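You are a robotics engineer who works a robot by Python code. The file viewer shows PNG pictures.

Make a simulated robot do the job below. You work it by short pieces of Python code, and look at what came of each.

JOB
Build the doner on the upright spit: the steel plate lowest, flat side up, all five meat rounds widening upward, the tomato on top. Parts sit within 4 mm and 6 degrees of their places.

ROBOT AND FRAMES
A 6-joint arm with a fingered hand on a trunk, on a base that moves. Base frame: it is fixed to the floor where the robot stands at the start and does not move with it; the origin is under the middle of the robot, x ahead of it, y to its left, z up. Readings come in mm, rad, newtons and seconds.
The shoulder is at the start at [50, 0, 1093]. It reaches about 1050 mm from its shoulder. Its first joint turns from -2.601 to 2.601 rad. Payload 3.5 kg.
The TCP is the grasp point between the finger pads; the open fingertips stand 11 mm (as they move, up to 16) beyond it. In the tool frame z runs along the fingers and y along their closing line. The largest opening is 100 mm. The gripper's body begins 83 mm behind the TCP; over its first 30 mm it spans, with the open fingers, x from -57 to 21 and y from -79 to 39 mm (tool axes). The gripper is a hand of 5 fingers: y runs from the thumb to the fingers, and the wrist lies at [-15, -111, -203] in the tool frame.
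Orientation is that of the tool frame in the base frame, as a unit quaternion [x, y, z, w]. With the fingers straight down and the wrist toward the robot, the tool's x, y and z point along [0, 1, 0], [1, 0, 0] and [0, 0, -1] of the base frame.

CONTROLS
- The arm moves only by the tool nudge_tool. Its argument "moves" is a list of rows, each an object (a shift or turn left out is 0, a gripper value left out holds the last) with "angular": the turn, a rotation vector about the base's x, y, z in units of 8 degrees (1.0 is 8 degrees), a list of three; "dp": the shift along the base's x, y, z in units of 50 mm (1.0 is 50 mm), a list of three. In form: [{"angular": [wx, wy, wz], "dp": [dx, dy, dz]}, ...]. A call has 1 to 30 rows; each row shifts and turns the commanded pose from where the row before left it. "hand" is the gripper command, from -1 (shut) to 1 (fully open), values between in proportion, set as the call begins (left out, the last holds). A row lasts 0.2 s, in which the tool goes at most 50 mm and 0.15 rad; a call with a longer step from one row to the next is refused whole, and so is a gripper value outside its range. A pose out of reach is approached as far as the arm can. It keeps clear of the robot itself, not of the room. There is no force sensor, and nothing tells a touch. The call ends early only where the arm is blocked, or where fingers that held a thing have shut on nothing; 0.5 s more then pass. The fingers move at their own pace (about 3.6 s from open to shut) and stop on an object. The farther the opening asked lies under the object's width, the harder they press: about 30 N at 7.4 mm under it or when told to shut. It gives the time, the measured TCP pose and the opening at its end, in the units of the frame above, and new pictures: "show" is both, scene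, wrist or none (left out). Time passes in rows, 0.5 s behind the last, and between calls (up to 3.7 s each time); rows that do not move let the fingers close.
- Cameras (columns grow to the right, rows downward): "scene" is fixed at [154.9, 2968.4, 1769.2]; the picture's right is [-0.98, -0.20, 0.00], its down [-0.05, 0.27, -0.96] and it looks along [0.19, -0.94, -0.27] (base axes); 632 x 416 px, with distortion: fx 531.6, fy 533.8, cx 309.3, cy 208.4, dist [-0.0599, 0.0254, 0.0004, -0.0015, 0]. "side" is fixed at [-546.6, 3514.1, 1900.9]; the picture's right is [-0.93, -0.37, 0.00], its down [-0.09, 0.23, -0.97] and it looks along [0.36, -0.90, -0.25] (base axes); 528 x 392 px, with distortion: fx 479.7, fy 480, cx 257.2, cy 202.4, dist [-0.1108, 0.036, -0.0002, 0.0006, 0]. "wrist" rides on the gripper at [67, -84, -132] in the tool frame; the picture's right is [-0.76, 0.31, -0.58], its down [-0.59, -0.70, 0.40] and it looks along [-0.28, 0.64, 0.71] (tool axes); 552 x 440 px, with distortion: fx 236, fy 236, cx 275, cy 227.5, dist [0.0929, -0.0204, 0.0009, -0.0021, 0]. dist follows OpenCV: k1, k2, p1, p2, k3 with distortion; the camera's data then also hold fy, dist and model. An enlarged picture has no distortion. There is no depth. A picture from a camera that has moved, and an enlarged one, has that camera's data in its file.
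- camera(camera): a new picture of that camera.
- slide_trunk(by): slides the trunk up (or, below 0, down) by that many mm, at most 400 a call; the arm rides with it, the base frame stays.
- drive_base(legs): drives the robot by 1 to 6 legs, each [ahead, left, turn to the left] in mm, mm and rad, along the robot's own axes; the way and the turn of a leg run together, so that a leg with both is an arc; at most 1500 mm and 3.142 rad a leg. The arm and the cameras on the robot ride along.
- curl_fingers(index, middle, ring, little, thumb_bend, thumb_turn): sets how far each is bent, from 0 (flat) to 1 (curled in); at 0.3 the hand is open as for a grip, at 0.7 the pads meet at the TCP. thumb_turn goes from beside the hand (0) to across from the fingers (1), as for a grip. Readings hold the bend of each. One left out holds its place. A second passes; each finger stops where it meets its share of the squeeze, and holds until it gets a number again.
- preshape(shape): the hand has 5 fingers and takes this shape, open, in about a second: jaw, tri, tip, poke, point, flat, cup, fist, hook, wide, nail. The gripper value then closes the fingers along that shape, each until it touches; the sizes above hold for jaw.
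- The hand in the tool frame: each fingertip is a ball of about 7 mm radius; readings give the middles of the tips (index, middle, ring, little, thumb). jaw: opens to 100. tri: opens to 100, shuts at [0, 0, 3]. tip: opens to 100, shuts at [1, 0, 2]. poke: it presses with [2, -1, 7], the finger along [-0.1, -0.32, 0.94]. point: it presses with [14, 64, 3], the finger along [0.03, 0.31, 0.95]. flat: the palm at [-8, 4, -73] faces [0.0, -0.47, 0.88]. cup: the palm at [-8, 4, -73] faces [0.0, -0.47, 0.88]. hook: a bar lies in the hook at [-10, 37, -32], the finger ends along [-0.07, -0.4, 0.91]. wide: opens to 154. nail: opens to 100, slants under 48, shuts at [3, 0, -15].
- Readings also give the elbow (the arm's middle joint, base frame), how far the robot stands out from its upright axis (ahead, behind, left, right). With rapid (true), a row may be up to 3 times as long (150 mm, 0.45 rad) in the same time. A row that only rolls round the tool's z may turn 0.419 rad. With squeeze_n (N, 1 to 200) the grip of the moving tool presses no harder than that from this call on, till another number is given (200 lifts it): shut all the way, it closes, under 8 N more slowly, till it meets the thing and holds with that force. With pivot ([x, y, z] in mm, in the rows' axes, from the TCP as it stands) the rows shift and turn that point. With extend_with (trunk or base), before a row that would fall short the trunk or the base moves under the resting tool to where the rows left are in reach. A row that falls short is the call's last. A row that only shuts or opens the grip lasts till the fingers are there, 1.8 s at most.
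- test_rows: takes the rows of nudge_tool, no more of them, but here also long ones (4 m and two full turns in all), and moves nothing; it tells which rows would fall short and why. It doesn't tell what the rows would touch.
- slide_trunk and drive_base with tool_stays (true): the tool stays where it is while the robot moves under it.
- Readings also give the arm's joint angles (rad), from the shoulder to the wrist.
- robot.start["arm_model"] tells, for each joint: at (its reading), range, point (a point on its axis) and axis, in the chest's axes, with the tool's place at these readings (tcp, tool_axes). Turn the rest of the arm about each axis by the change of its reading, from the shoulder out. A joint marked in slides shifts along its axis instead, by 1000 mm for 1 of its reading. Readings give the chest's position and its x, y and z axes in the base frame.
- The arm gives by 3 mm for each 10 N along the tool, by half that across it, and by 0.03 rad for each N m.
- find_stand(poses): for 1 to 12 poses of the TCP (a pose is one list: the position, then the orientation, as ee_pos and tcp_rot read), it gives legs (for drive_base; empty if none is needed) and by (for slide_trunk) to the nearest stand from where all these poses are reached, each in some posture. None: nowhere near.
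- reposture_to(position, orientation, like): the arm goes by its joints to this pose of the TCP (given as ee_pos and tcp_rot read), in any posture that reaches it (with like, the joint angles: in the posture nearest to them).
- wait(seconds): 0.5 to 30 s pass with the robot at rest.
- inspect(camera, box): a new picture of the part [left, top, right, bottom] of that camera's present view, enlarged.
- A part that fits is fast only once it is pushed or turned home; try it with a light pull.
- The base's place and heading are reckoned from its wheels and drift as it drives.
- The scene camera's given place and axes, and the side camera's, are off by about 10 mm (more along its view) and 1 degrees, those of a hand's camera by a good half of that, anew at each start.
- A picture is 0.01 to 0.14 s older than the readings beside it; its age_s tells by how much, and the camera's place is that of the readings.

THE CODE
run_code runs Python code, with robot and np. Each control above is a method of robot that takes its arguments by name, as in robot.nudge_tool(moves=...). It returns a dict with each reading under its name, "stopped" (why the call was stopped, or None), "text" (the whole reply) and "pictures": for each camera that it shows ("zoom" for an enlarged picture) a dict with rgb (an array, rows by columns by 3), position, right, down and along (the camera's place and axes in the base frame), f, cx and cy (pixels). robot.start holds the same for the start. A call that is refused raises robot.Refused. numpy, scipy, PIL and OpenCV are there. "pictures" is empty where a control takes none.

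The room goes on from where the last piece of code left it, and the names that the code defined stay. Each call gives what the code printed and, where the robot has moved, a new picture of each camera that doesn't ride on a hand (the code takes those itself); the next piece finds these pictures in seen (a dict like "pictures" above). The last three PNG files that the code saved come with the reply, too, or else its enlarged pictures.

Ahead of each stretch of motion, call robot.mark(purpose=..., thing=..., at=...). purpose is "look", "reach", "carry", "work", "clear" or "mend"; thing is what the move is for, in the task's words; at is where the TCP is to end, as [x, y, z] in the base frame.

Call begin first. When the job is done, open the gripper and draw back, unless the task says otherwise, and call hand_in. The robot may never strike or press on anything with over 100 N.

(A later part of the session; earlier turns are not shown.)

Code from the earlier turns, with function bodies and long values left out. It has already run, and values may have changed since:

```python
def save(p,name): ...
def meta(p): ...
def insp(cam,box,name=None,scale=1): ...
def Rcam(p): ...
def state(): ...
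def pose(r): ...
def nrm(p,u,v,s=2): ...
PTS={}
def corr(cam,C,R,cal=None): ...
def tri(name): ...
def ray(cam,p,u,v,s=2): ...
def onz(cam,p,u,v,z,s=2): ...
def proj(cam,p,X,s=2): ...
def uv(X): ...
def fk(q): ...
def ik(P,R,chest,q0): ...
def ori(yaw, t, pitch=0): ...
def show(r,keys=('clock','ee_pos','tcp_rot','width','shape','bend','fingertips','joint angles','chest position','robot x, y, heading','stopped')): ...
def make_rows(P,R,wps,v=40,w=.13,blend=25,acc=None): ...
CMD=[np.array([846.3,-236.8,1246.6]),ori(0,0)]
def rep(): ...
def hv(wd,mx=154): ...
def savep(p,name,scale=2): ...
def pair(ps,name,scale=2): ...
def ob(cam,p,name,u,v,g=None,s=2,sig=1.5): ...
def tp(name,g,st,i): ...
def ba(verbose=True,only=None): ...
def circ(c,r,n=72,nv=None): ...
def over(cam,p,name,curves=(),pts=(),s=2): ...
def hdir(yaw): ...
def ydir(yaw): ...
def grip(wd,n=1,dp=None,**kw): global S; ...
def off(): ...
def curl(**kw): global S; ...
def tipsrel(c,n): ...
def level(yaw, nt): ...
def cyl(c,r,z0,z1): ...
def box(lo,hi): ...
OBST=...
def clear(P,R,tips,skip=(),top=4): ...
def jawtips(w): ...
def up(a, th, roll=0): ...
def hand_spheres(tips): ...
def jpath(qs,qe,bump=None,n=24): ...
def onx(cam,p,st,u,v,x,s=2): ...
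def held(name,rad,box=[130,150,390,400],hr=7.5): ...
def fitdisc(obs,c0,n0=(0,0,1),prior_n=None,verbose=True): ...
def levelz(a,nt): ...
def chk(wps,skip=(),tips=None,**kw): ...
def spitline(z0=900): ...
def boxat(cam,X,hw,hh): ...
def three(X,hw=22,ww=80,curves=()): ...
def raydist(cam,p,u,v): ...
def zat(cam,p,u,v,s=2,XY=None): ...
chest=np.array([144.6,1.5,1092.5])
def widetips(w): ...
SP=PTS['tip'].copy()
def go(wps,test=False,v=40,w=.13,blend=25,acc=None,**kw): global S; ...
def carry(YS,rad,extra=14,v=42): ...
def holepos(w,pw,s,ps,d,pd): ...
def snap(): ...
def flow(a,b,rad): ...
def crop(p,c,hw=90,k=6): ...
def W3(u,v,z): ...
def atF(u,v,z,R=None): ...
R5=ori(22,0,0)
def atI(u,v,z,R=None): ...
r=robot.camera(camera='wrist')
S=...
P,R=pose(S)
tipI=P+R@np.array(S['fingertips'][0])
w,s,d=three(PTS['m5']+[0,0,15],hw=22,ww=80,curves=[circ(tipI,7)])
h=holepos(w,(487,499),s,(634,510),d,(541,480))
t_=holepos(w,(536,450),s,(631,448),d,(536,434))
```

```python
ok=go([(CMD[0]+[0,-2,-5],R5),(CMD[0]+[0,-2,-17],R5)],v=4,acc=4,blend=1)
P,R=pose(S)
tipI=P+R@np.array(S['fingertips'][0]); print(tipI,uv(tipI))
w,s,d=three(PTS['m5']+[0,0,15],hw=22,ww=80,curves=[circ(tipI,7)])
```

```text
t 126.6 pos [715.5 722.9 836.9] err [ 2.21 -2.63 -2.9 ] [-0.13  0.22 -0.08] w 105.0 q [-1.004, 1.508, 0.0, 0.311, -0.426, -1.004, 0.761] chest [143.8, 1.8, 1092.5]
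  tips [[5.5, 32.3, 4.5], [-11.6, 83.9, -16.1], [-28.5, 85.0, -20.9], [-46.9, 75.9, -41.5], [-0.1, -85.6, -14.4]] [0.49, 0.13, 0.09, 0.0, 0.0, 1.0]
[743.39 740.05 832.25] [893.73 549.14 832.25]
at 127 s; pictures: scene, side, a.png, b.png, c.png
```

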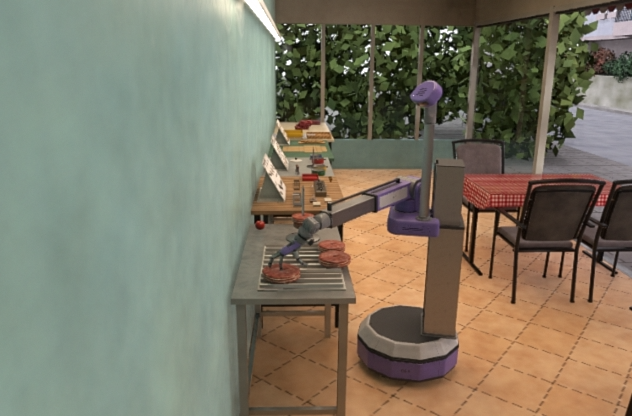

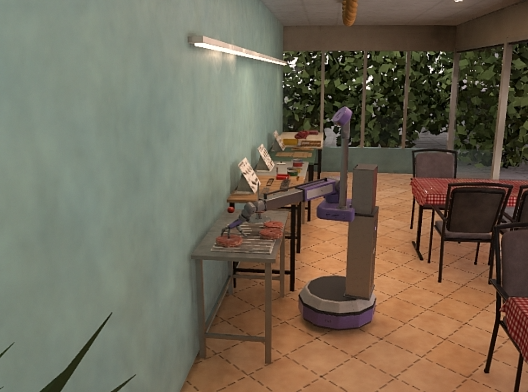

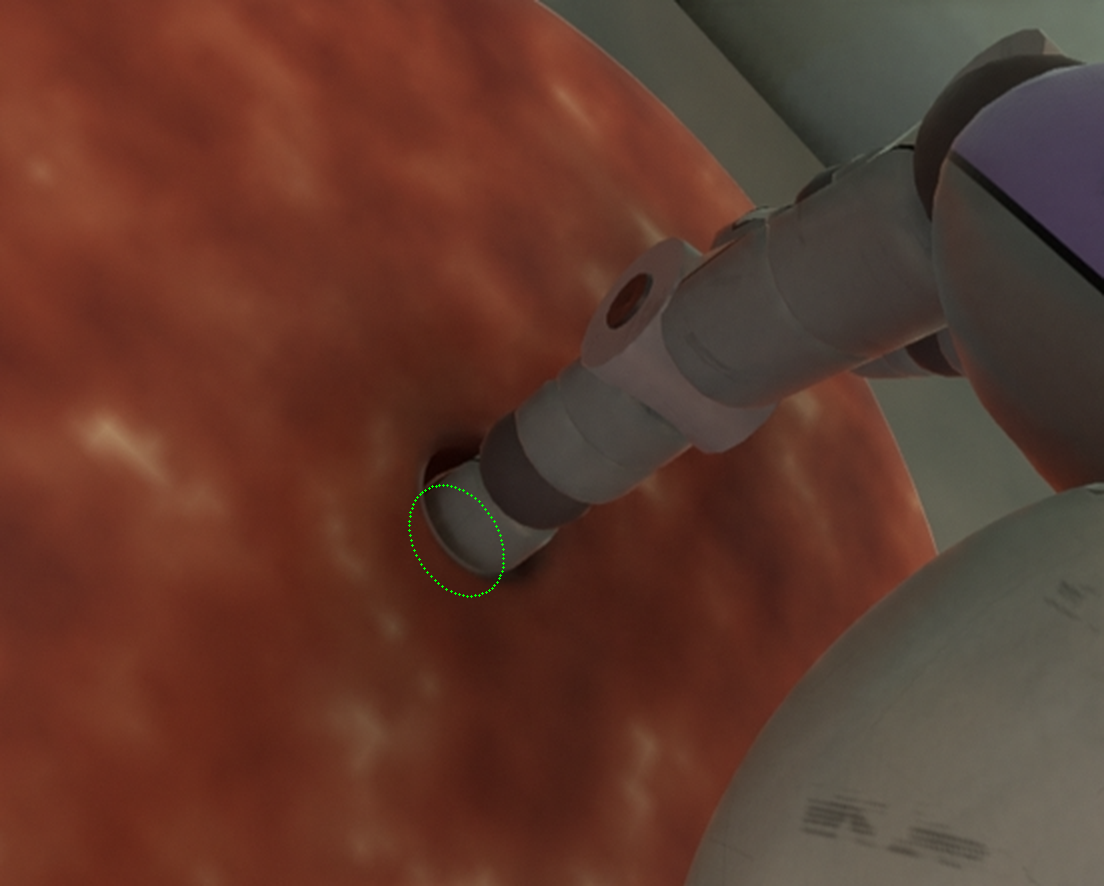

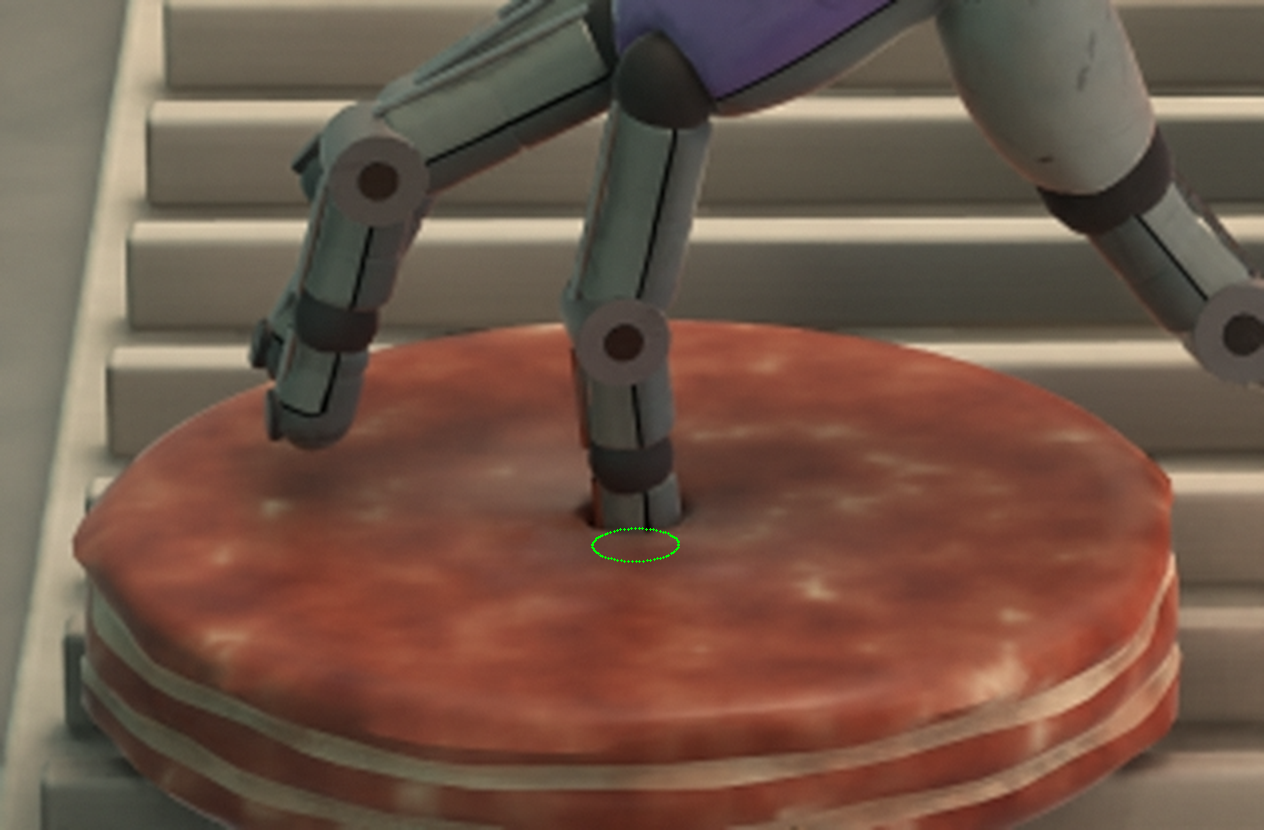

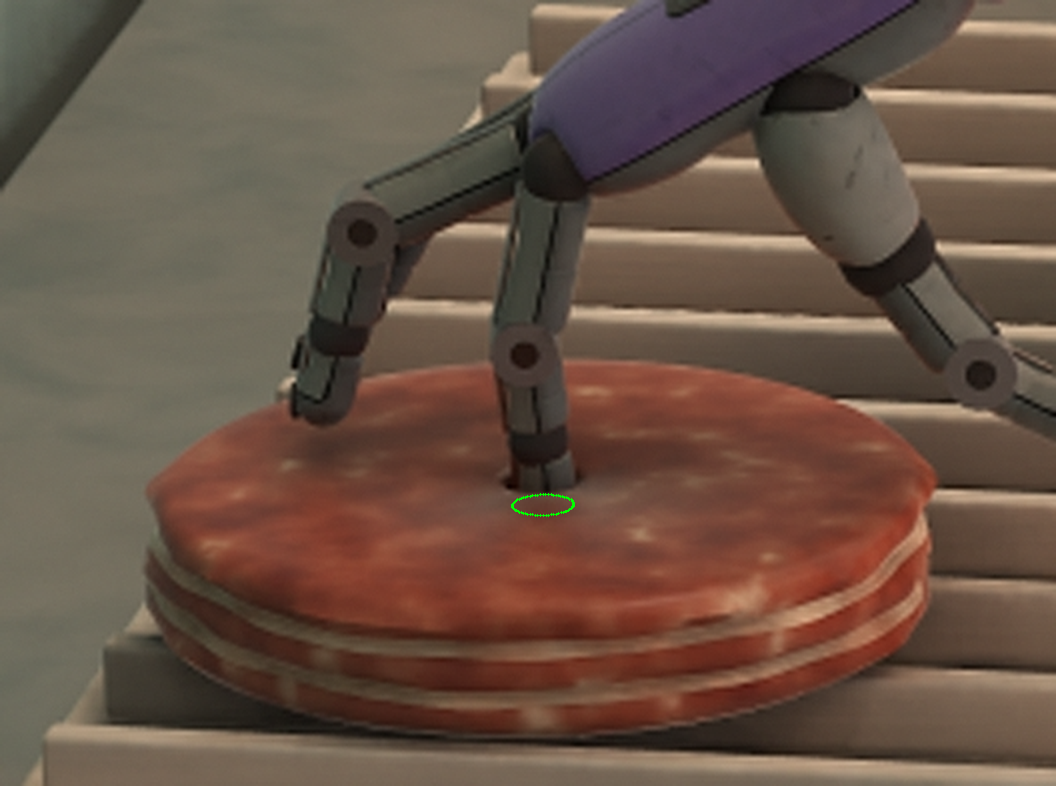

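```python
E=CMD[0]+(W3(629.5,563,0)-W3(893.5,551,0))+[0,0,-0.5]
robot.mark(purpose='work',thing='fifth meat round (draw it to the edge of the rack)',at=[float(x) for x in E])
ok=go([(E,R5)],v=24,acc=4)
P,R=pose(S)
tipI=P+R@np.array(S['fingertips'][0]); print(tipI,uv(tipI))
w,s,d=three(W3(632,562,839),hw=50,ww=170,curves=[circ(tipI,7)])
```

```text
t 130.4 pos [455.6 674.6 838.6] err [ 1.99 -1.86 -0.7 ] [-0.19  0.13 -0.14] w 101.7 q [-1.311, 1.492, 0.0, 0.161, -0.557, -1.136, 1.077] chest [143.3, 1.7, 1092.5]
  tips [[5.9, 30.1, 3.1], [-11.6, 83.9, -16.1], [-28.5, 85.0, -20.9], [-46.9, 75.9, -41.5], [-0.1, -85.6, -14.4]] [0.52, 0.13, 0.09, 0.0, 0.0, 1.0]
[481.33 691.27 835.39] [627.48 561.97 835.39]
at 130 s; pictures: scene, side, a.png, b.png, c.png
```

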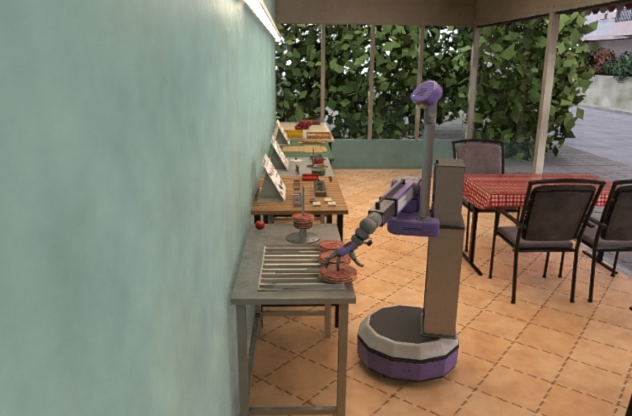

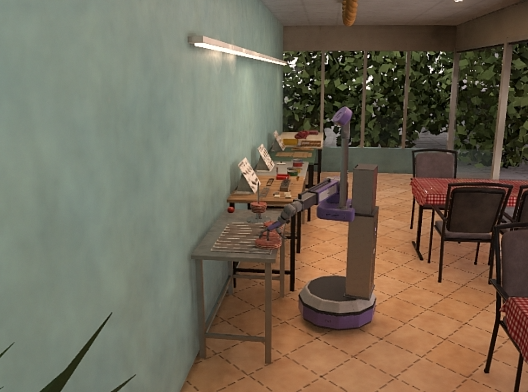

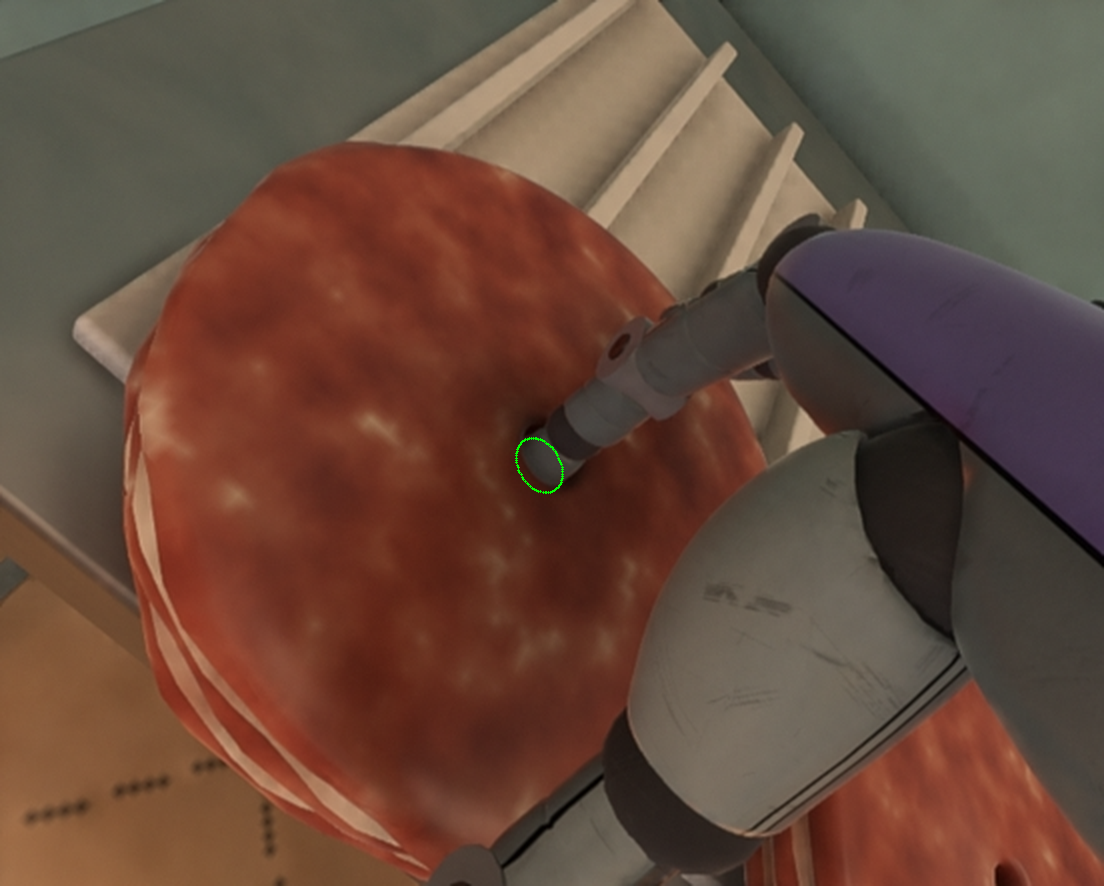

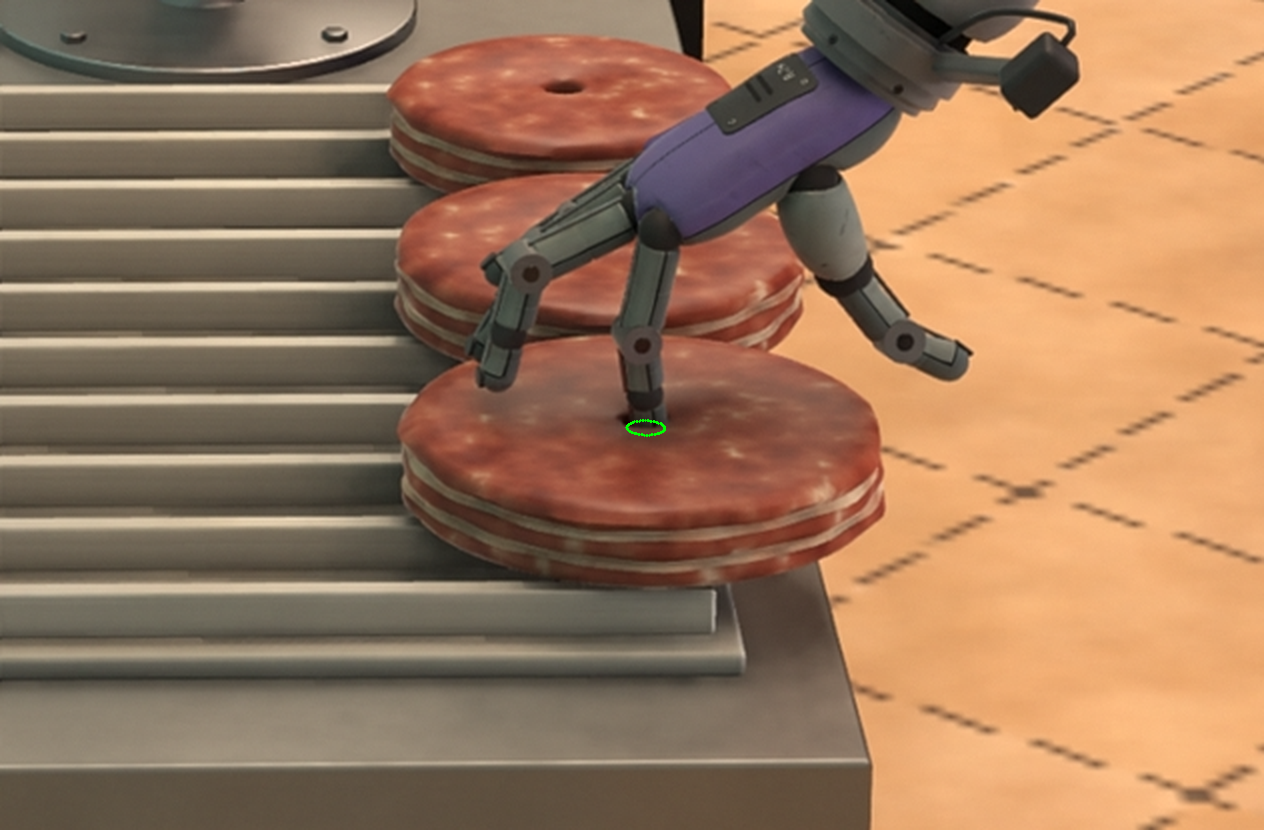

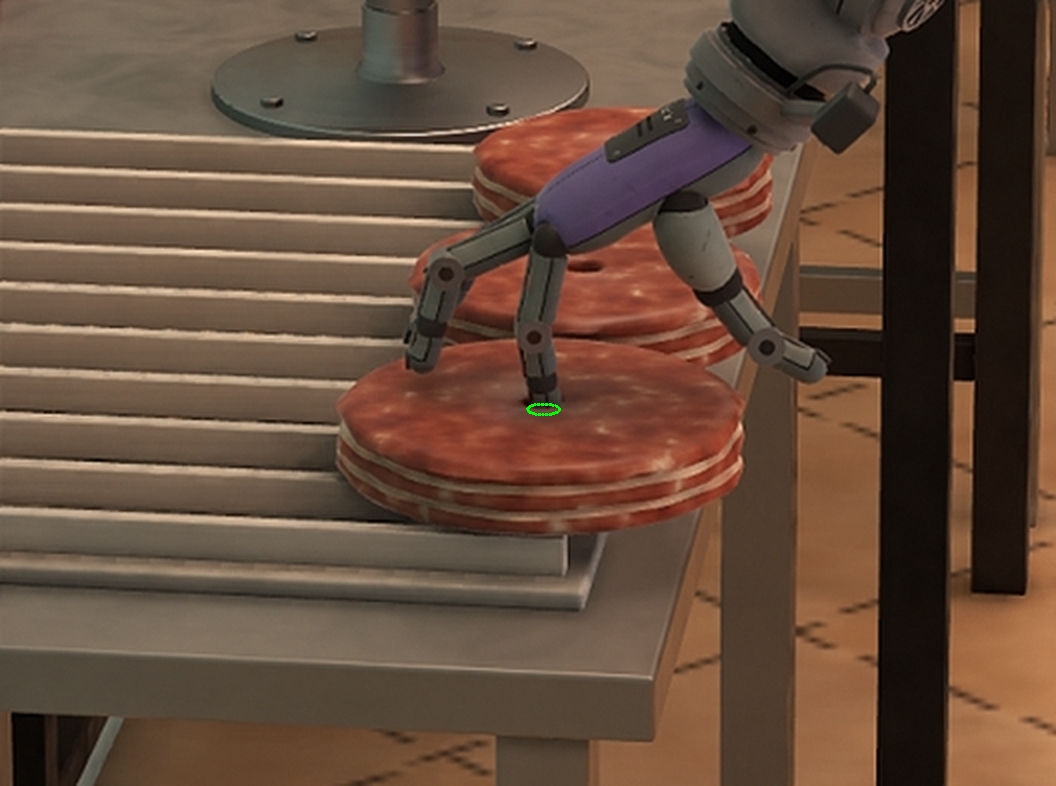

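```python
OBST['m5']=cyl(W3(629.5,563,839),89,808,840)
ch2=chest+[0,0,122]
print(np.round(up(0,0,0),2), np.round(up(0,15,0),2), np.round(up(0,0,10),2))
print(np.round(jawtips(44),1)); print(np.round(widetips(44),1))
q0=np.array([-0.9,1.1,0,0.02,-1.0,-1.0,-2.0])
def tryik(P,R,ch=ch2):
    out=[]
    for q0 in ([-0.9,1.1,0,0.02,-1.3,-1.0,-2.0],[-0.9,1.1,0,0.02,1.6,1.0,1.5]):
        out.append(ik(P,R,ch,np.array(q0)))
    return out
for nm,c in (('m3',(633,192)),('m4',(632.5,376.5)),('m5',(629.5,563))):
    for hd in (0,-10,-20,-30,-40,-50):
        R=up(13.3+hd,14,0)
        P=W3(c[0]-44,c[1],826)
        print(nm,hd,tryik(P,R))
```

```text
-10 [(array([-1.34,  1.15,  0.  ,  0.09, -0.76, -1.07, -1.51]), array([1.23, 0.49, 0.09, 2.1 , 0.94, 1.49]), array([[ 193.9 ,    1.4 , 1084.9 ],
       [ 193.78,    1.39, 1214.9 ],
       [ 270.69,  321.01, 1068.32],
       [ 321.37,  531.24,  971.96],
       [ 294.16,  418.18, 1023.79],
       [ 315.52,  506.91,  983.  ],
       [ 356.3 ,  509.34,  932.49]])), (array([-1.34,  1.15,  0.  ,  0.09,  2.38,  1.07,  1.63]), array([1.23, 0.49, 0.09, 0.48, 0.94, 1.37]), array([[ 193.9 ,    1.4 , 1084.9 ],
       [ 193.78,    1.39, 1214.9 ],
       [ 270.64,  320.98, 1068.21],
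       [ 321.27,  531.18,  971.78],
       [ 294.12,  418.26, 1023.6 ],
       [ 315.46,  507.07,  982.96],
       [ 356.3 ,  509.34,  932.49]]))]
m4 -20 [(array([-1.34,  1.17,  0.  ,  0.12, -0.74, -1.19, -1.39]), array([1.22, 0.51, 0.12, 2.13, 0.81, 1.61]), array([[ 193.9 ,    1.4 , 1084.9 ],
       [ 193.78,    1.39, 1214.9 ],
       [ 269.3 ,  324.31, 1074.98],
       [ 319.06,  536.71,  983.  ],
       [ 298.04,  446.81, 1021.94],
       [ 319.01,  536.46,  983.01],
       [ 359.58,  531.76,  932.49]])), (array([-1.34,  1.17,  0.  ,  0.12,  2.4 ,  1.19,  1.75]), array([1.22, 0.51, 0.12, 0.46, 0.81, 1.25]), array([[ 193.9 ,    1.4 , 1084.9 ],
       [ 193.78,    1.39, 1214.9 ],
       [ 269.25,  324.28, 1074.87],
       [ 318.98,  536.65,  982.83],
       [ 298.  ,  446.89, 1021.74],
       [ 318.96,  536.61,  982.95],
       [ 359.58,  531.76,  932.49]]))]
m4 -30 [(array([-1.34,  1.19,  0.  ,  0.14, -0.71, -1.31, -1.28]), array([1.23, 0.53, 0.14, 2.16, 0.69, 1.72]), array([[ 193.9 ,    1.4 , 1084.9 ],
       [ 193.78,    1.39, 1214.9 ],
       [ 270.92,  326.53, 1081.14],
       [ 321.74,  540.39,  993.21],
       [ 306.15,  474.68, 1020.24],
       [ 327.57,  564.94,  983.01],
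       [ 366.71,  553.28,  932.49]])), (array([-1.34,  1.19,  0.  ,  0.14,  2.44,  1.31,  1.86]), array([1.23, 0.53, 0.14, 0.43, 0.69, 1.14]), array([[ 193.9 ,    1.4 , 1084.9 ],
       [ 193.78,    1.39, 1214.9 ],
       [ 270.87,  326.5 , 1081.03],
       [ 321.67,  540.33,  993.04],
       [ 306.12,  474.77, 1020.02],
       [ 327.53,  565.1 ,  982.95],
       [ 366.71,  553.28,  932.49]]))]
m4 -40 [(array([-1.33,  1.21,  0.  ,  0.17, -0.67, -1.42, -1.17]), array([1.24, 0.54, 0.16, 2.19, 0.58, 1.83]), array([[ 193.9 ,    1.4 , 1084.9 ],
       [ 193.78,    1.39, 1214.9 ],
       [ 275.12,  327.74, 1086.69],
       [ 328.71,  542.39, 1002.41],
       [ 318.37,  500.91, 1018.7 ],
       [ 340.95,  591.51,  983.02],
       [ 377.46,  573.22,  932.49]])), (array([-1.33,  1.21,  0.  ,  0.17,  2.47,  1.42,  1.97]), array([1.24, 0.54, 0.16, 0.39, 0.58, 1.03]), array([[ 193.9 ,    1.4 , 1084.9 ],
       [ 193.78,    1.39, 1214.9 ],
       [ 275.08,  327.71, 1086.58],
       [ 328.64,  542.34, 1002.23],
       [ 318.34,  501.  , 1018.48],
       [ 340.92,  591.66,  982.94],
       [ 377.46,  573.22,  932.49]]))]
m4 -50 [(array([-1.31,  1.22,  0.  ,  0.2 , -0.62, -1.52, -1.06]), array([1.26, 0.56, 0.13, 2.24, 0.48, 1.94]), array([[ 193.9 ,    1.4 , 1084.9 ],
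       [ 193.78,    1.39, 1214.9 ],
       [ 281.48,  327.98, 1091.58],
       [ 339.25,  542.78, 1010.52],
       [ 334.39,  524.68, 1017.35],
       [ 358.74,  615.35,  983.02],
       [ 391.51,  591.  ,  932.49]])), (array([-1.31,  1.22,  0.  ,  0.2 ,  2.52,  1.52,  2.08]), array([1.26, 0.56, 0.13, 0.35, 0.48, 0.92]), array([[ 193.9 ,    1.4 , 1084.9 ],
       [ 193.78,    1.39, 1214.9 ],
       [ 281.44,  327.95, 1091.47],
       [ 339.19,  542.73, 1010.33],
       [ 334.37,  524.77, 1017.12],
       [ 358.72,  615.5 ,  982.94],
       [ 391.51,  591.  ,  932.49]]))]
m5 0 [(array([-1.45,  1.23,  0.  ,  0.22, -0.73, -1.09, -1.62]), array([1.11, 0.57, 0.11, 2.13, 0.91, 1.38]), array([[ 193.9 ,    1.4 , 1084.9 ],
       [ 193.78,    1.39, 1214.9 ],
       [ 233.6 ,  338.71, 1095.78],
       [ 259.88,  560.58, 1017.49],
       [ 260.33,  564.37, 1016.16],
       [ 271.39,  658.02,  983.  ],
       [ 311.13,  667.5 ,  932.49]])), (array([-1.45,  1.23,  0.  ,  0.22,  2.41,  1.09,  1.52]), array([1.11, 0.57, 0.11, 0.45, 0.92, 1.48]), array([[ 193.9 ,    1.4 , 1084.9 ],
       [ 193.78,    1.39, 1214.9 ],
       [ 233.56,  338.68, 1095.7 ],
       [ 259.81,  560.54, 1017.35],
       [ 260.27,  564.46, 1015.97],
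       [ 271.31,  658.17,  982.96],
       [ 311.13,  667.5 ,  932.49]]))]
m5 -10 [(array([-1.46,  1.25,  0.  ,  0.25, -0.72, -1.22, -1.49]), array([1.1 , 0.58, 0.08, 2.14, 0.79, 1.51]), array([[ 193.9 ,    1.4 , 1084.9 ],
       [ 193.78,    1.39, 1214.9 ],
       [ 231.25,  340.54, 1100.32],
       [ 255.98,  563.63, 1025.01],
       [ 259.28,  593.56, 1014.9 ],
       [ 269.69,  687.72,  983.  ],
       [ 310.47,  690.15,  932.49]])), (array([-1.46,  1.25,  0.  ,  0.25,  2.42,  1.22,  1.65]), array([1.1 , 0.58, 0.08, 0.44, 0.79, 1.35]), array([[ 193.9 ,    1.4 , 1084.9 ],
       [ 193.78,    1.39, 1214.9 ],
       [ 231.21,  340.52, 1100.23],
       [ 255.92,  563.58, 1024.86],
       [ 259.23,  593.65, 1014.7 ],
       [ 269.63,  687.87,  982.96],
       [ 310.47,  690.15,  932.49]]))]
m5 -20 [(array([-1.46,  1.26,  0.  ,  0.28, -0.7 , -1.33, -1.37]), array([1.1 , 0.6 , 0.05, 2.16, 0.67, 1.64]), array([[ 193.9 ,    1.4 , 1084.9 ],
       [ 193.78,    1.39, 1214.9 ],
       [ 231.51,  341.93, 1104.6 ],
       [ 256.41,  565.93, 1032.11],
       [ 262.7 ,  622.71, 1013.72],
       [ 273.18,  717.26,  983.01],
       [ 313.75,  712.57,  932.49]])), (array([-1.46,  1.26,  0.  ,  0.28,  2.44,  1.33,  1.78]), array([1.1 , 0.6 , 0.05, 0.42, 0.67, 1.23]), array([[ 193.9 ,    1.4 , 1084.9 ],
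       [ 193.78,    1.39, 1214.9 ],
       [ 231.48,  341.91, 1104.51],
       [ 256.36,  565.88, 1031.95],
       [ 262.66,  622.81, 1013.51],
       [ 273.12,  717.41,  982.95],
       [ 313.75,  712.57,  932.49]]))]
m5 -30 [(array([-1.45,  1.27,  0.  ,  0.3 , -0.67, -1.44, -1.25]), array([1.11, 0.61, 0.03, 2.19, 0.56, 1.75]), array([[ 193.9 ,    1.4 , 1084.9 ],
       [ 193.78,    1.39, 1214.9 ],
       [ 234.1 ,  342.88, 1108.53],
       [ 260.7 ,  567.5 , 1038.61],
       [ 270.55,  650.93, 1012.64],
       [ 281.74,  745.75,  983.01],
       [ 320.87,  734.08,  932.49]])), (array([-1.45,  1.27,  0.  ,  0.3 ,  2.47,  1.44,  1.89]), array([1.11, 0.61, 0.03, 0.39, 0.56, 1.11]), array([[ 193.9 ,    1.4 , 1084.9 ],
       [ 193.78,    1.39, 1214.9 ],
       [ 234.07,  342.86, 1108.43],
       [ 260.65,  567.46, 1038.46],
       [ 270.51,  651.03, 1012.41],
       [ 281.7 ,  745.9 ,  982.94],
       [ 320.87,  734.08,  932.49]]))]
m5 -40 [(array([-1.44,  1.28,  0.  ,  0.33, -0.64, -1.55, -1.13]), array([1.13, 0.62, 0.  , 2.23, 0.46, 1.87]), array([[ 193.9 ,    1.4 , 1084.9 ],
       [ 193.78,    1.39, 1214.9 ],
       [ 238.7 ,  343.38, 1112.04],
       [ 268.33,  568.33, 1044.44],
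       [ 282.65,  677.36, 1011.66],
       [ 295.12,  772.32,  983.02],
       [ 331.62,  754.03,  932.49]])), (array([-1.44,  1.28,  0.  ,  0.33,  2.51,  1.55,  2.01]), array([ 1.13,  0.62, -0.  ,  0.36,  0.46,  0.99]), array([[ 193.9 ,    1.4 , 1084.9 ],
       [ 193.78,    1.39, 1214.9 ],
       [ 238.67,  343.36, 1111.94],
       [ 268.28,  568.29, 1044.28],
       [ 282.61,  677.46, 1011.43],
       [ 295.09,  772.47,  982.94],
       [ 331.62,  754.03,  932.49]]))]
m5 -50 [(array([-1.42,  1.29,  0.  ,  0.36, -0.59, -1.64, -1.01]), array([ 1.14,  0.63, -0.02,  2.27,  0.37,  1.99]), array([[ 193.9 ,    1.4 , 1084.9 ],
       [ 193.78,    1.39, 1214.9 ],
       [ 245.02,  343.41, 1115.12],
       [ 278.8 ,  568.37, 1049.55],
       [ 298.69,  701.19, 1010.81],
       [ 312.91,  796.16,  983.02],
       [ 345.68,  771.8 ,  932.49]])), (array([-1.42,  1.29,  0.  ,  0.36,  2.55,  1.64,  2.13]), array([ 1.14,  0.63, -0.03,  0.31,  0.37,  0.87]), array([[ 193.9 ,    1.4 , 1084.9 ],
       [ 193.78,    1.39, 1214.9 ],
       [ 244.99,  343.39, 1115.02],
       [ 278.75,  568.33, 1049.38],
       [ 298.66,  701.3 , 1010.57],
       [ 312.89,  796.31,  982.94],
       [ 345.68,  771.8 ,  932.49]]))]
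at 130 s; pictures: none, as the robot has not moved
```

```python
np.set_printoptions(linewidth=200)
print(np.round(up(0,0,0),2).tolist(), np.round(up(0,15,0),2).tolist(), np.round(up(0,0,10),2).tolist())
print(np.round(jawtips(44),1).tolist()); print(np.round(widetips(44),1).tolist())
def ik1(P,R,ch=None,q0=[-0.9,1.1,0,0.02,-0.8,-1.0,-1.5]):
    q,m,pts=ik(P,R,ch2 if ch is None else ch,np.array(q0,float))
    return q,m,pts
for hd in (0,-10,-15,-20,-25,-30,-40):
    for dv in (0,10,20):
        q,m,_=ik1(W3(633-44,192+dv,826),up(13.3+hd,14,0))
        q2,m2,_=ik1(W3(633-44,192+dv,870),up(13.3+hd,-5,0))
        print('m3',hd,dv,np.round(q,3),'lifted slide',round(q2[3],3))
for a in (-20,-30,-45,-60):
    for z in (950,1030,1125):
        for th in (0,-10):
            h_=np.array([np.cos(np.radians(a)),np.sin(np.radians(a)),0])
            P=np.array([SP[0],SP[1],z])-44*h_
            q,m,_=ik1(P,up(a,th,0))
            print('spit',a,z,th,np.round(q,3))
```

```text
[[0.0, 0.0, 1.0], [-1.0, 0.0, 0.0], [0.0, -1.0, 0.0]] [[0.0, -0.26, 0.97], [-1.0, 0.0, 0.0], [0.0, -0.97, -0.26]] [[0.0, 0.0, 1.0], [-0.98, 0.17, 0.0], [-0.17, -0.98, 0.0]]
[[6.0, 29.0, 3.0], [-11.0, 29.0, 5.0], [-27.0, 30.0, 2.0], [-43.0, 30.0, -12.0], [0.0, -30.0, 4.0]]
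[[5.4, 24.6, 15.2], [-10.1, 27.7, 20.5], [-27.3, 34.2, 16.0], [-43.5, 27.2, -4.2], [1.9, -28.5, 18.0]]
m3 0 0 [-1.06  0.97  0.   -0.07 -0.85 -0.66 -1.7 ] lifted slide -0.078
m3 0 10 [-1.08  0.98  0.   -0.06 -0.85 -0.68 -1.7 ] lifted slide -0.072
m3 0 20 [-1.1   0.99  0.   -0.06 -0.84 -0.7  -1.69] lifted slide -0.065
m3 -10 0 [-1.1   1.    0.   -0.05 -0.84 -0.82 -1.56] lifted slide -0.052
m3 -10 10 [-1.12  1.01  0.   -0.04 -0.83 -0.84 -1.56] lifted slide -0.045
m3 -10 20 [-1.14  1.02  0.   -0.03 -0.83 -0.85 -1.55] lifted slide -0.038
m3 -15 0 [-1.12  1.02  0.   -0.04 -0.83 -0.9  -1.5 ] lifted slide -0.037
m3 -15 10 [-1.14  1.03  0.   -0.03 -0.82 -0.91 -1.5 ] lifted slide -0.03
m3 -15 20 [-1.15  1.04  0.   -0.02 -0.81 -0.93 -1.49] lifted slide -0.023
m3 -20 0 [-1.13  1.04  0.   -0.02 -0.81 -0.97 -1.44] lifted slide -0.022
m3 -20 10 [-1.15  1.05  0.   -0.02 -0.8  -0.98 -1.44] lifted slide -0.015
m3 -20 20 [-1.16  1.05  0.   -0.01 -0.8  -1.   -1.44] lifted slide -0.008
m3 -25 0 [-1.14  1.05  0.   -0.01 -0.79 -1.04 -1.39] lifted slide -0.007
m3 -25 10 [-1.15  1.06  0.   -0.   -0.79 -1.05 -1.38] lifted slide 0.0
m3 -25 20 [-1.17  1.07  0.    0.   -0.78 -1.07 -1.38] lifted slide 0.008
m3 -30 0 [-1.14  1.07  0.    0.   -0.77 -1.1  -1.34] lifted slide 0.009
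m3 -30 10 [-1.16  1.08  0.    0.01 -0.77 -1.12 -1.33] lifted slide 0.016
m3 -30 20 [-1.17  1.08  0.    0.02 -0.76 -1.13 -1.33] lifted slide 0.024
m3 -40 0 [-1.14  1.1   0.    0.03 -0.73 -1.23 -1.24] lifted slide 0.041
m3 -40 10 [-1.15  1.1   0.    0.04 -0.73 -1.24 -1.23] lifted slide 0.048
m3 -40 20 [-1.16  1.11  0.    0.04 -0.72 -1.25 -1.23] lifted slide 0.056
spit -20 950 0 [-0.52  1.21  0.   -0.04 -1.01 -0.8  -1.69]
spit -20 950 -10 [-0.55  1.13  0.   -0.04 -1.33 -0.8  -1.39]
spit -20 1030 0 [-0.52  1.39  0.   -0.06 -0.88 -0.91 -1.89]
spit -20 1030 -10 [-0.55  1.3   0.   -0.06 -1.18 -0.85 -1.62]
spit -20 1125 0 [-0.52  1.62  0.   -0.07 -0.77 -1.06 -2.09]
spit -20 1125 -10 [-0.55  1.53  0.   -0.08 -1.01 -0.96 -1.88]
spit -30 950 0 [-0.57  1.24  0.   -0.01 -1.   -0.99 -1.58]
spit -30 950 -10 [-0.6   1.16  0.    0.   -1.25 -1.01 -1.36]
spit -30 1030 0 [-0.57  1.41  0.   -0.03 -0.92 -1.09 -1.74]
spit -30 1030 -10 [-0.6   1.32  0.   -0.03 -1.16 -1.06 -1.54]
spit -30 1125 0 [-0.57  1.62  0.   -0.03 -0.85 -1.22 -1.91]
spit -30 1125 -10 [-0.6   1.53  0.   -0.04 -1.07 -1.16 -1.75]
spit -45 950 0 [-0.6   1.28  0.    0.05 -0.97 -1.25 -1.44]
spit -45 950 -10 [-0.63  1.21  0.    0.06 -1.17 -1.28 -1.31]
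spit -45 1030 0 [-0.6   1.43  0.    0.04 -0.94 -1.34 -1.56]
spit -45 1030 -10 [-0.63  1.36  0.    0.04 -1.13 -1.34 -1.45]
spit -45 1125 0 [-0.6   1.61  0.    0.03 -0.91 -1.45 -1.72]
spit -45 1125 -10 [-0.63  1.54  0.    0.03 -1.1  -1.42 -1.61]
spit -60 950 0 [-0.6   1.31  0.    0.12 -0.93 -1.48 -1.32]
spit -60 950 -10 [-0.63  1.25  0.    0.13 -1.09 -1.52 -1.24]
spit -60 1030 0 [-0.6   1.44  0.    0.1  -0.92 -1.56 -1.42]
spit -60 1030 -10 [-0.63  1.38  0.    0.11 -1.09 -1.58 -1.35]
spit -60 1125 0 [-0.6   1.61  0.    0.1  -0.93 -1.66 -1.55]
spit -60 1125 -10 [-0.63  1.54  0.    0.1  -1.09 -1.65 -1.5 ]
at 130 s; pictures: none, as the robot has not moved
```

```python
robot.mark(purpose='clear',thing='fifth meat round',at=[float(x) for x in CMD[0]+[0,0,120]])
S=robot.slide_trunk(by=120)
print(S['text'])
P,R=pose(S)
print(P-CMD[0])
w,s,d=three(W3(630,470,839),hw=70,ww=200)
```

```text
clock: 132.5
ee_pos: [455.4, 673.6, 959.3]
tcp_rot: [0.56, 0.829, -0.003, 0.0]
width: 99.0
shape: fingers
bend: [0.55, 0.13, 0.09, 0.0, 0.0, 1.0]
fingertips: [[5.9, 26.1, 3.1], [-11.6, 83.9, -16.1], [-28.5, 85.0, -20.9], [-46.9, 75.9, -41.5], [-0.1, -85.6, -14.4]]
joint angles: [-1.309, 1.492, 0.0, 0.161, -0.555, -1.136, 1.075]
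elbow: [331.7, 521.6, 1170.0]
trunk travel left (down, up): [-708.0, 2.0]
robot x, y, heading: [144.0, -0.8, 0.002]
stands out: [411.0, 332.0, 717.0, 310.0]
chest position: [143.1, 2.6, 1213.0]
chest axes: [[1.0, -0.0002, 0.0001], [0.0002, 1.0, -0.0022], [-0.0001, 0.0022, 1.0]]
[  1.79  -2.86 120.  ]
at 133 s; pictures: scene, side, a.png, b.png, c.png
```

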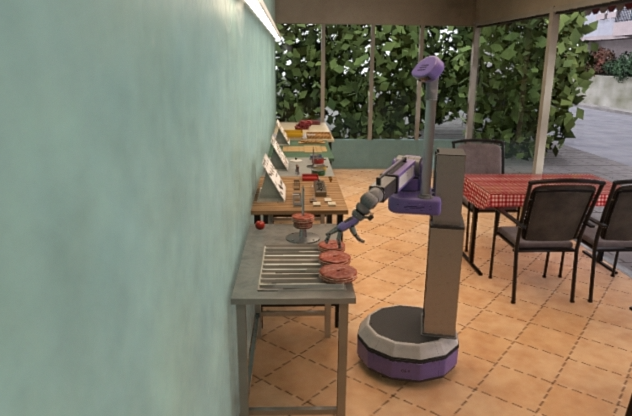

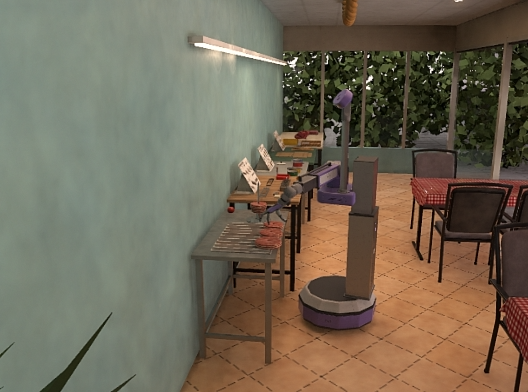

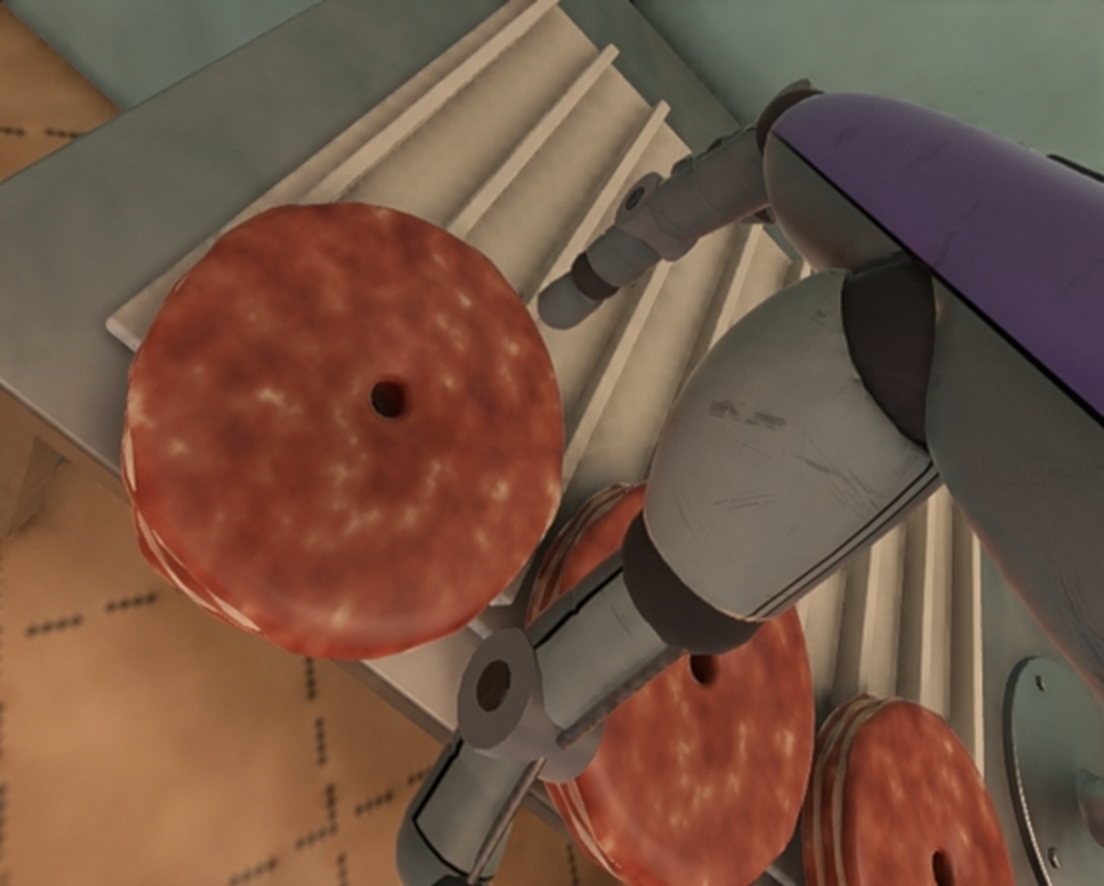

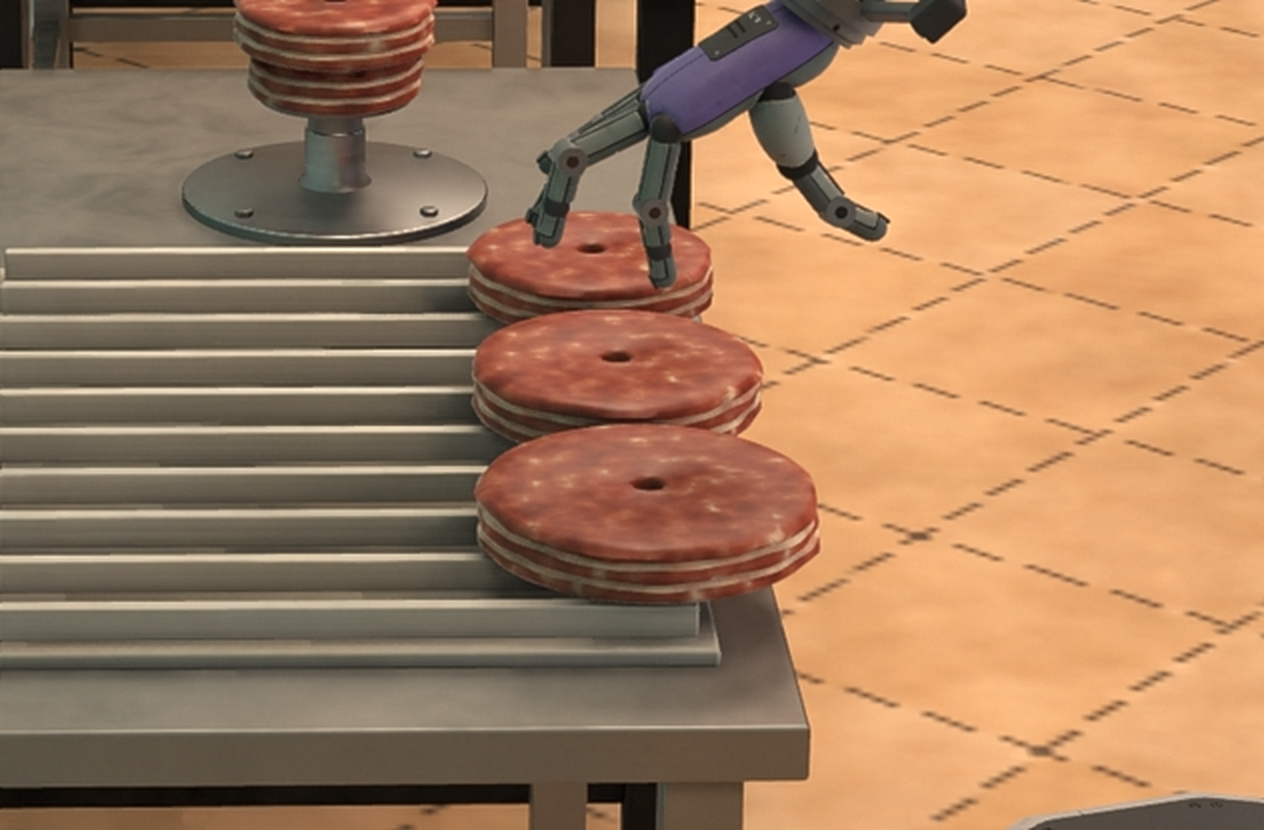

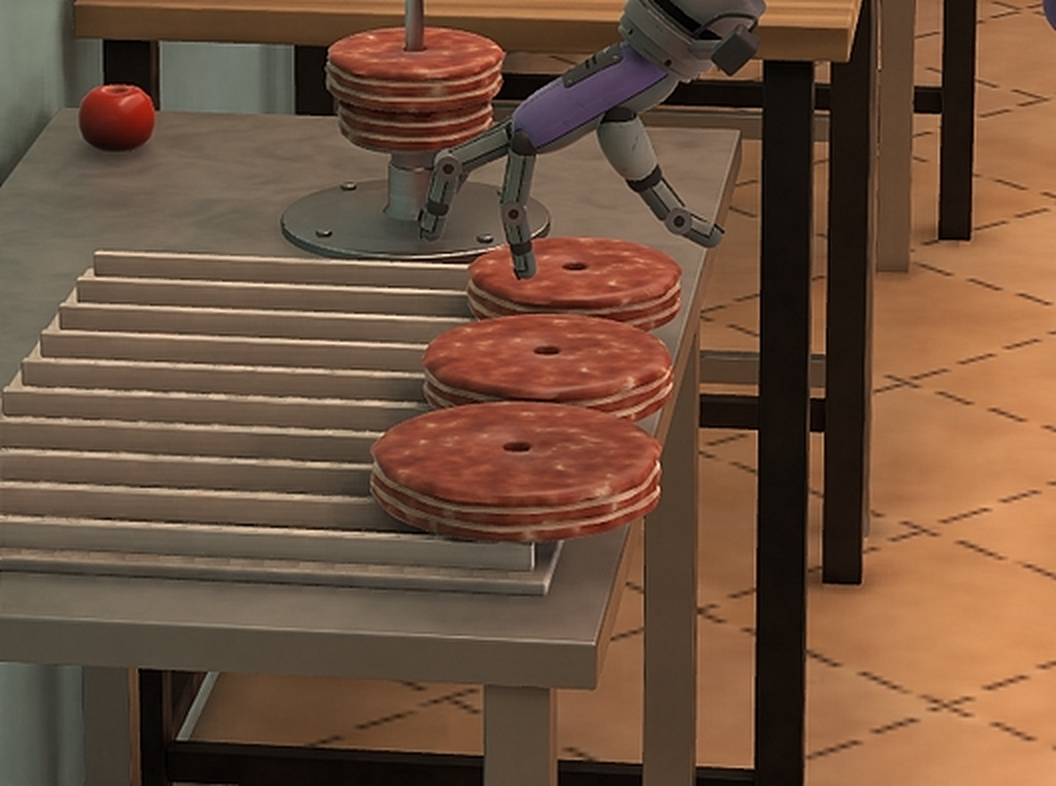

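```python
chest=np.array([144.0,1.8,1212.8]); ch2=chest
CMD[0]=CMD[0]+[0,0,120]
c5=holepos(w,(388,399),s,(648,484),d,(517,446)); print(uv(c5))
c4=holepos(w,(704,667),s,(617,357),d,(547,350)); print(uv(c4))
c3=holepos(w,(942,868),s,(591,248),d,(575,266)); print(uv(c3))
print('table edge',uv(onz('wrist',w,2,380,779.5)),uv(onz('wrist',w,120,473,779.5)),uv(onz('wrist',w,450,733,779.5)))
print('rack corner',uv(onz('wrist',w,108,321,788)))
qs=np.array(S['joint angles'])
HD3=13.3-33
R3=up(HD3,14,0)
def hvec(a): return np.array([np.cos(np.radians(a)),np.sin(np.radians(a)),0])
Ppre=W3(633-44,192+15,824)-62*hvec(HD3)
qe,m,_=ik1(Ppre,R3); print(qe,m,uv(Ppre))
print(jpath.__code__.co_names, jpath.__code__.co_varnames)
wp=jpath(qs,qe)
print(type(wp),len(wp))
for p,R in wp[::2]: print(np.round(uv(p)), np.round(R[:,2],2))
```

```text
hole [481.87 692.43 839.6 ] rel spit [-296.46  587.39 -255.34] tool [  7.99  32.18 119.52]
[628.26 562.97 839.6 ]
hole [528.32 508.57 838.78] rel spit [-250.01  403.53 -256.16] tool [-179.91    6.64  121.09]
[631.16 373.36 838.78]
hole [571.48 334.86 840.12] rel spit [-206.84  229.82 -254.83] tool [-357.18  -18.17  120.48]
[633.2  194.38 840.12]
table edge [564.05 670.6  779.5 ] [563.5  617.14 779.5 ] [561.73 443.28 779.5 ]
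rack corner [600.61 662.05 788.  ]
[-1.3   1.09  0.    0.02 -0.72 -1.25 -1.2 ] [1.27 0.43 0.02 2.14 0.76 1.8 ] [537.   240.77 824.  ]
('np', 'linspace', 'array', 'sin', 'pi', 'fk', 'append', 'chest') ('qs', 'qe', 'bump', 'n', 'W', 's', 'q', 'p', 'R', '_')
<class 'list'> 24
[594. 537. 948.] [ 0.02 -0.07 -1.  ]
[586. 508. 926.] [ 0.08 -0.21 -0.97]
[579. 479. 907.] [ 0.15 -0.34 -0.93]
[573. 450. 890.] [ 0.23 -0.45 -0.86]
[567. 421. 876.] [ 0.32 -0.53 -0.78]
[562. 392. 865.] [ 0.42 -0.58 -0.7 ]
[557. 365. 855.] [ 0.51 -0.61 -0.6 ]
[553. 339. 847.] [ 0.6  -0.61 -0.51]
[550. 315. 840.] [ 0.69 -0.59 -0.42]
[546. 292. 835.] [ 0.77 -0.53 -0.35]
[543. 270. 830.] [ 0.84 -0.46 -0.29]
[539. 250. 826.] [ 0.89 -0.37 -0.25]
at 133 s; pictures: none, as the robot has not moved
```

```python
OBST['m5']=cyl(W3(628.3,563,839),89,808,840); OBST['m4']=cyl(W3(632,375.5,839),81,808,840); OBST['m3']=cyl(W3(633.3,193,839),73,808,840)
bump=np.array([-0.09,0.06,0,0,0,0,0])
wp=jpath(qs,qe,bump)
for p,R in wp[::2]: print(np.round(uv(p)), np.round(R[:,2],2))
chk(wp,v=40,w=0.14,blend=5)
chk(wp,tips=jawtips(44).tolist() if hasattr(jawtips(44),'tolist') else jawtips(44),v=40,w=0.14,blend=5)
chk(wp,tips=np.array(jawtips(70)).tolist(),v=40,w=0.14,blend=5)
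go(wp,test=True,v=40,w=0.14,blend=5)
```

```text
[583. 549. 958.] [ 0.03 -0.06 -1.  ]
[564. 534. 947.] [ 0.1  -0.18 -0.98]
[550. 514. 934.] [ 0.18 -0.29 -0.94]
[540. 492. 922.] [ 0.28 -0.38 -0.88]
[533. 468. 910.] [ 0.38 -0.46 -0.81]
[529. 442. 899.] [ 0.47 -0.5  -0.72]
[528. 415. 887.] [ 0.57 -0.53 -0.63]
[528. 387. 876.] [ 0.66 -0.53 -0.53]
[529. 358. 866.] [ 0.74 -0.51 -0.44]
[531. 328. 855.] [ 0.8  -0.47 -0.36]
[533. 296. 844.] [ 0.86 -0.41 -0.3 ]
[535. 263. 832.] [ 0.9  -0.35 -0.26]
21 rows; q end [-1.3   1.09  0.    0.02 -0.72 -1.25 -1.2 ] margins [1.17 0.43 0.02 2.14 0.76 1.8 ] [(4.5, 'm4', 'ring'), (18.1, 'm5', 'middle'), (19.4, 'table', 'ring'), (30.7, 'm3', 'index'), (49.1, 'rackbase', 'ring')]
21 rows; q end [-1.3   1.09  0.    0.02 -0.72 -1.25 -1.2 ] margins [1.17 0.43 0.02 2.14 0.76 1.8 ] [(-5.9, 'm4', 'little'), (13.2, 'table', 'ring'), (16.4, 'm3', 'thumb'), (43.0, 'rackbase', 'ring'), (52.1, 'm5', 'index')]
21 rows; q end [-1.3   1.09  0.    0.02 -0.72 -1.25 -1.2 ] margins [1.17 0.43 0.02 2.14 0.76 1.8 ] [(-11.1, 'm4', 'ring'), (9.5, 'table', 'ring'), (22.6, 'm3', 'thumb'), (42.4, 'm5', 'index'), (43.8, 'rackbase', 'ring')]
21 NOT MOVED every row is in reach
fingertips at the last pose, as now bent (base frame): [[464.0, 351.0, 796.0], [440.0, 378.0, 745.0], [442.0, 395.0, 745.0], [430.0, 420.0, 759.0], [476.0, 353.0, 909.0]]
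at 133 s; pictures: scene, side
```

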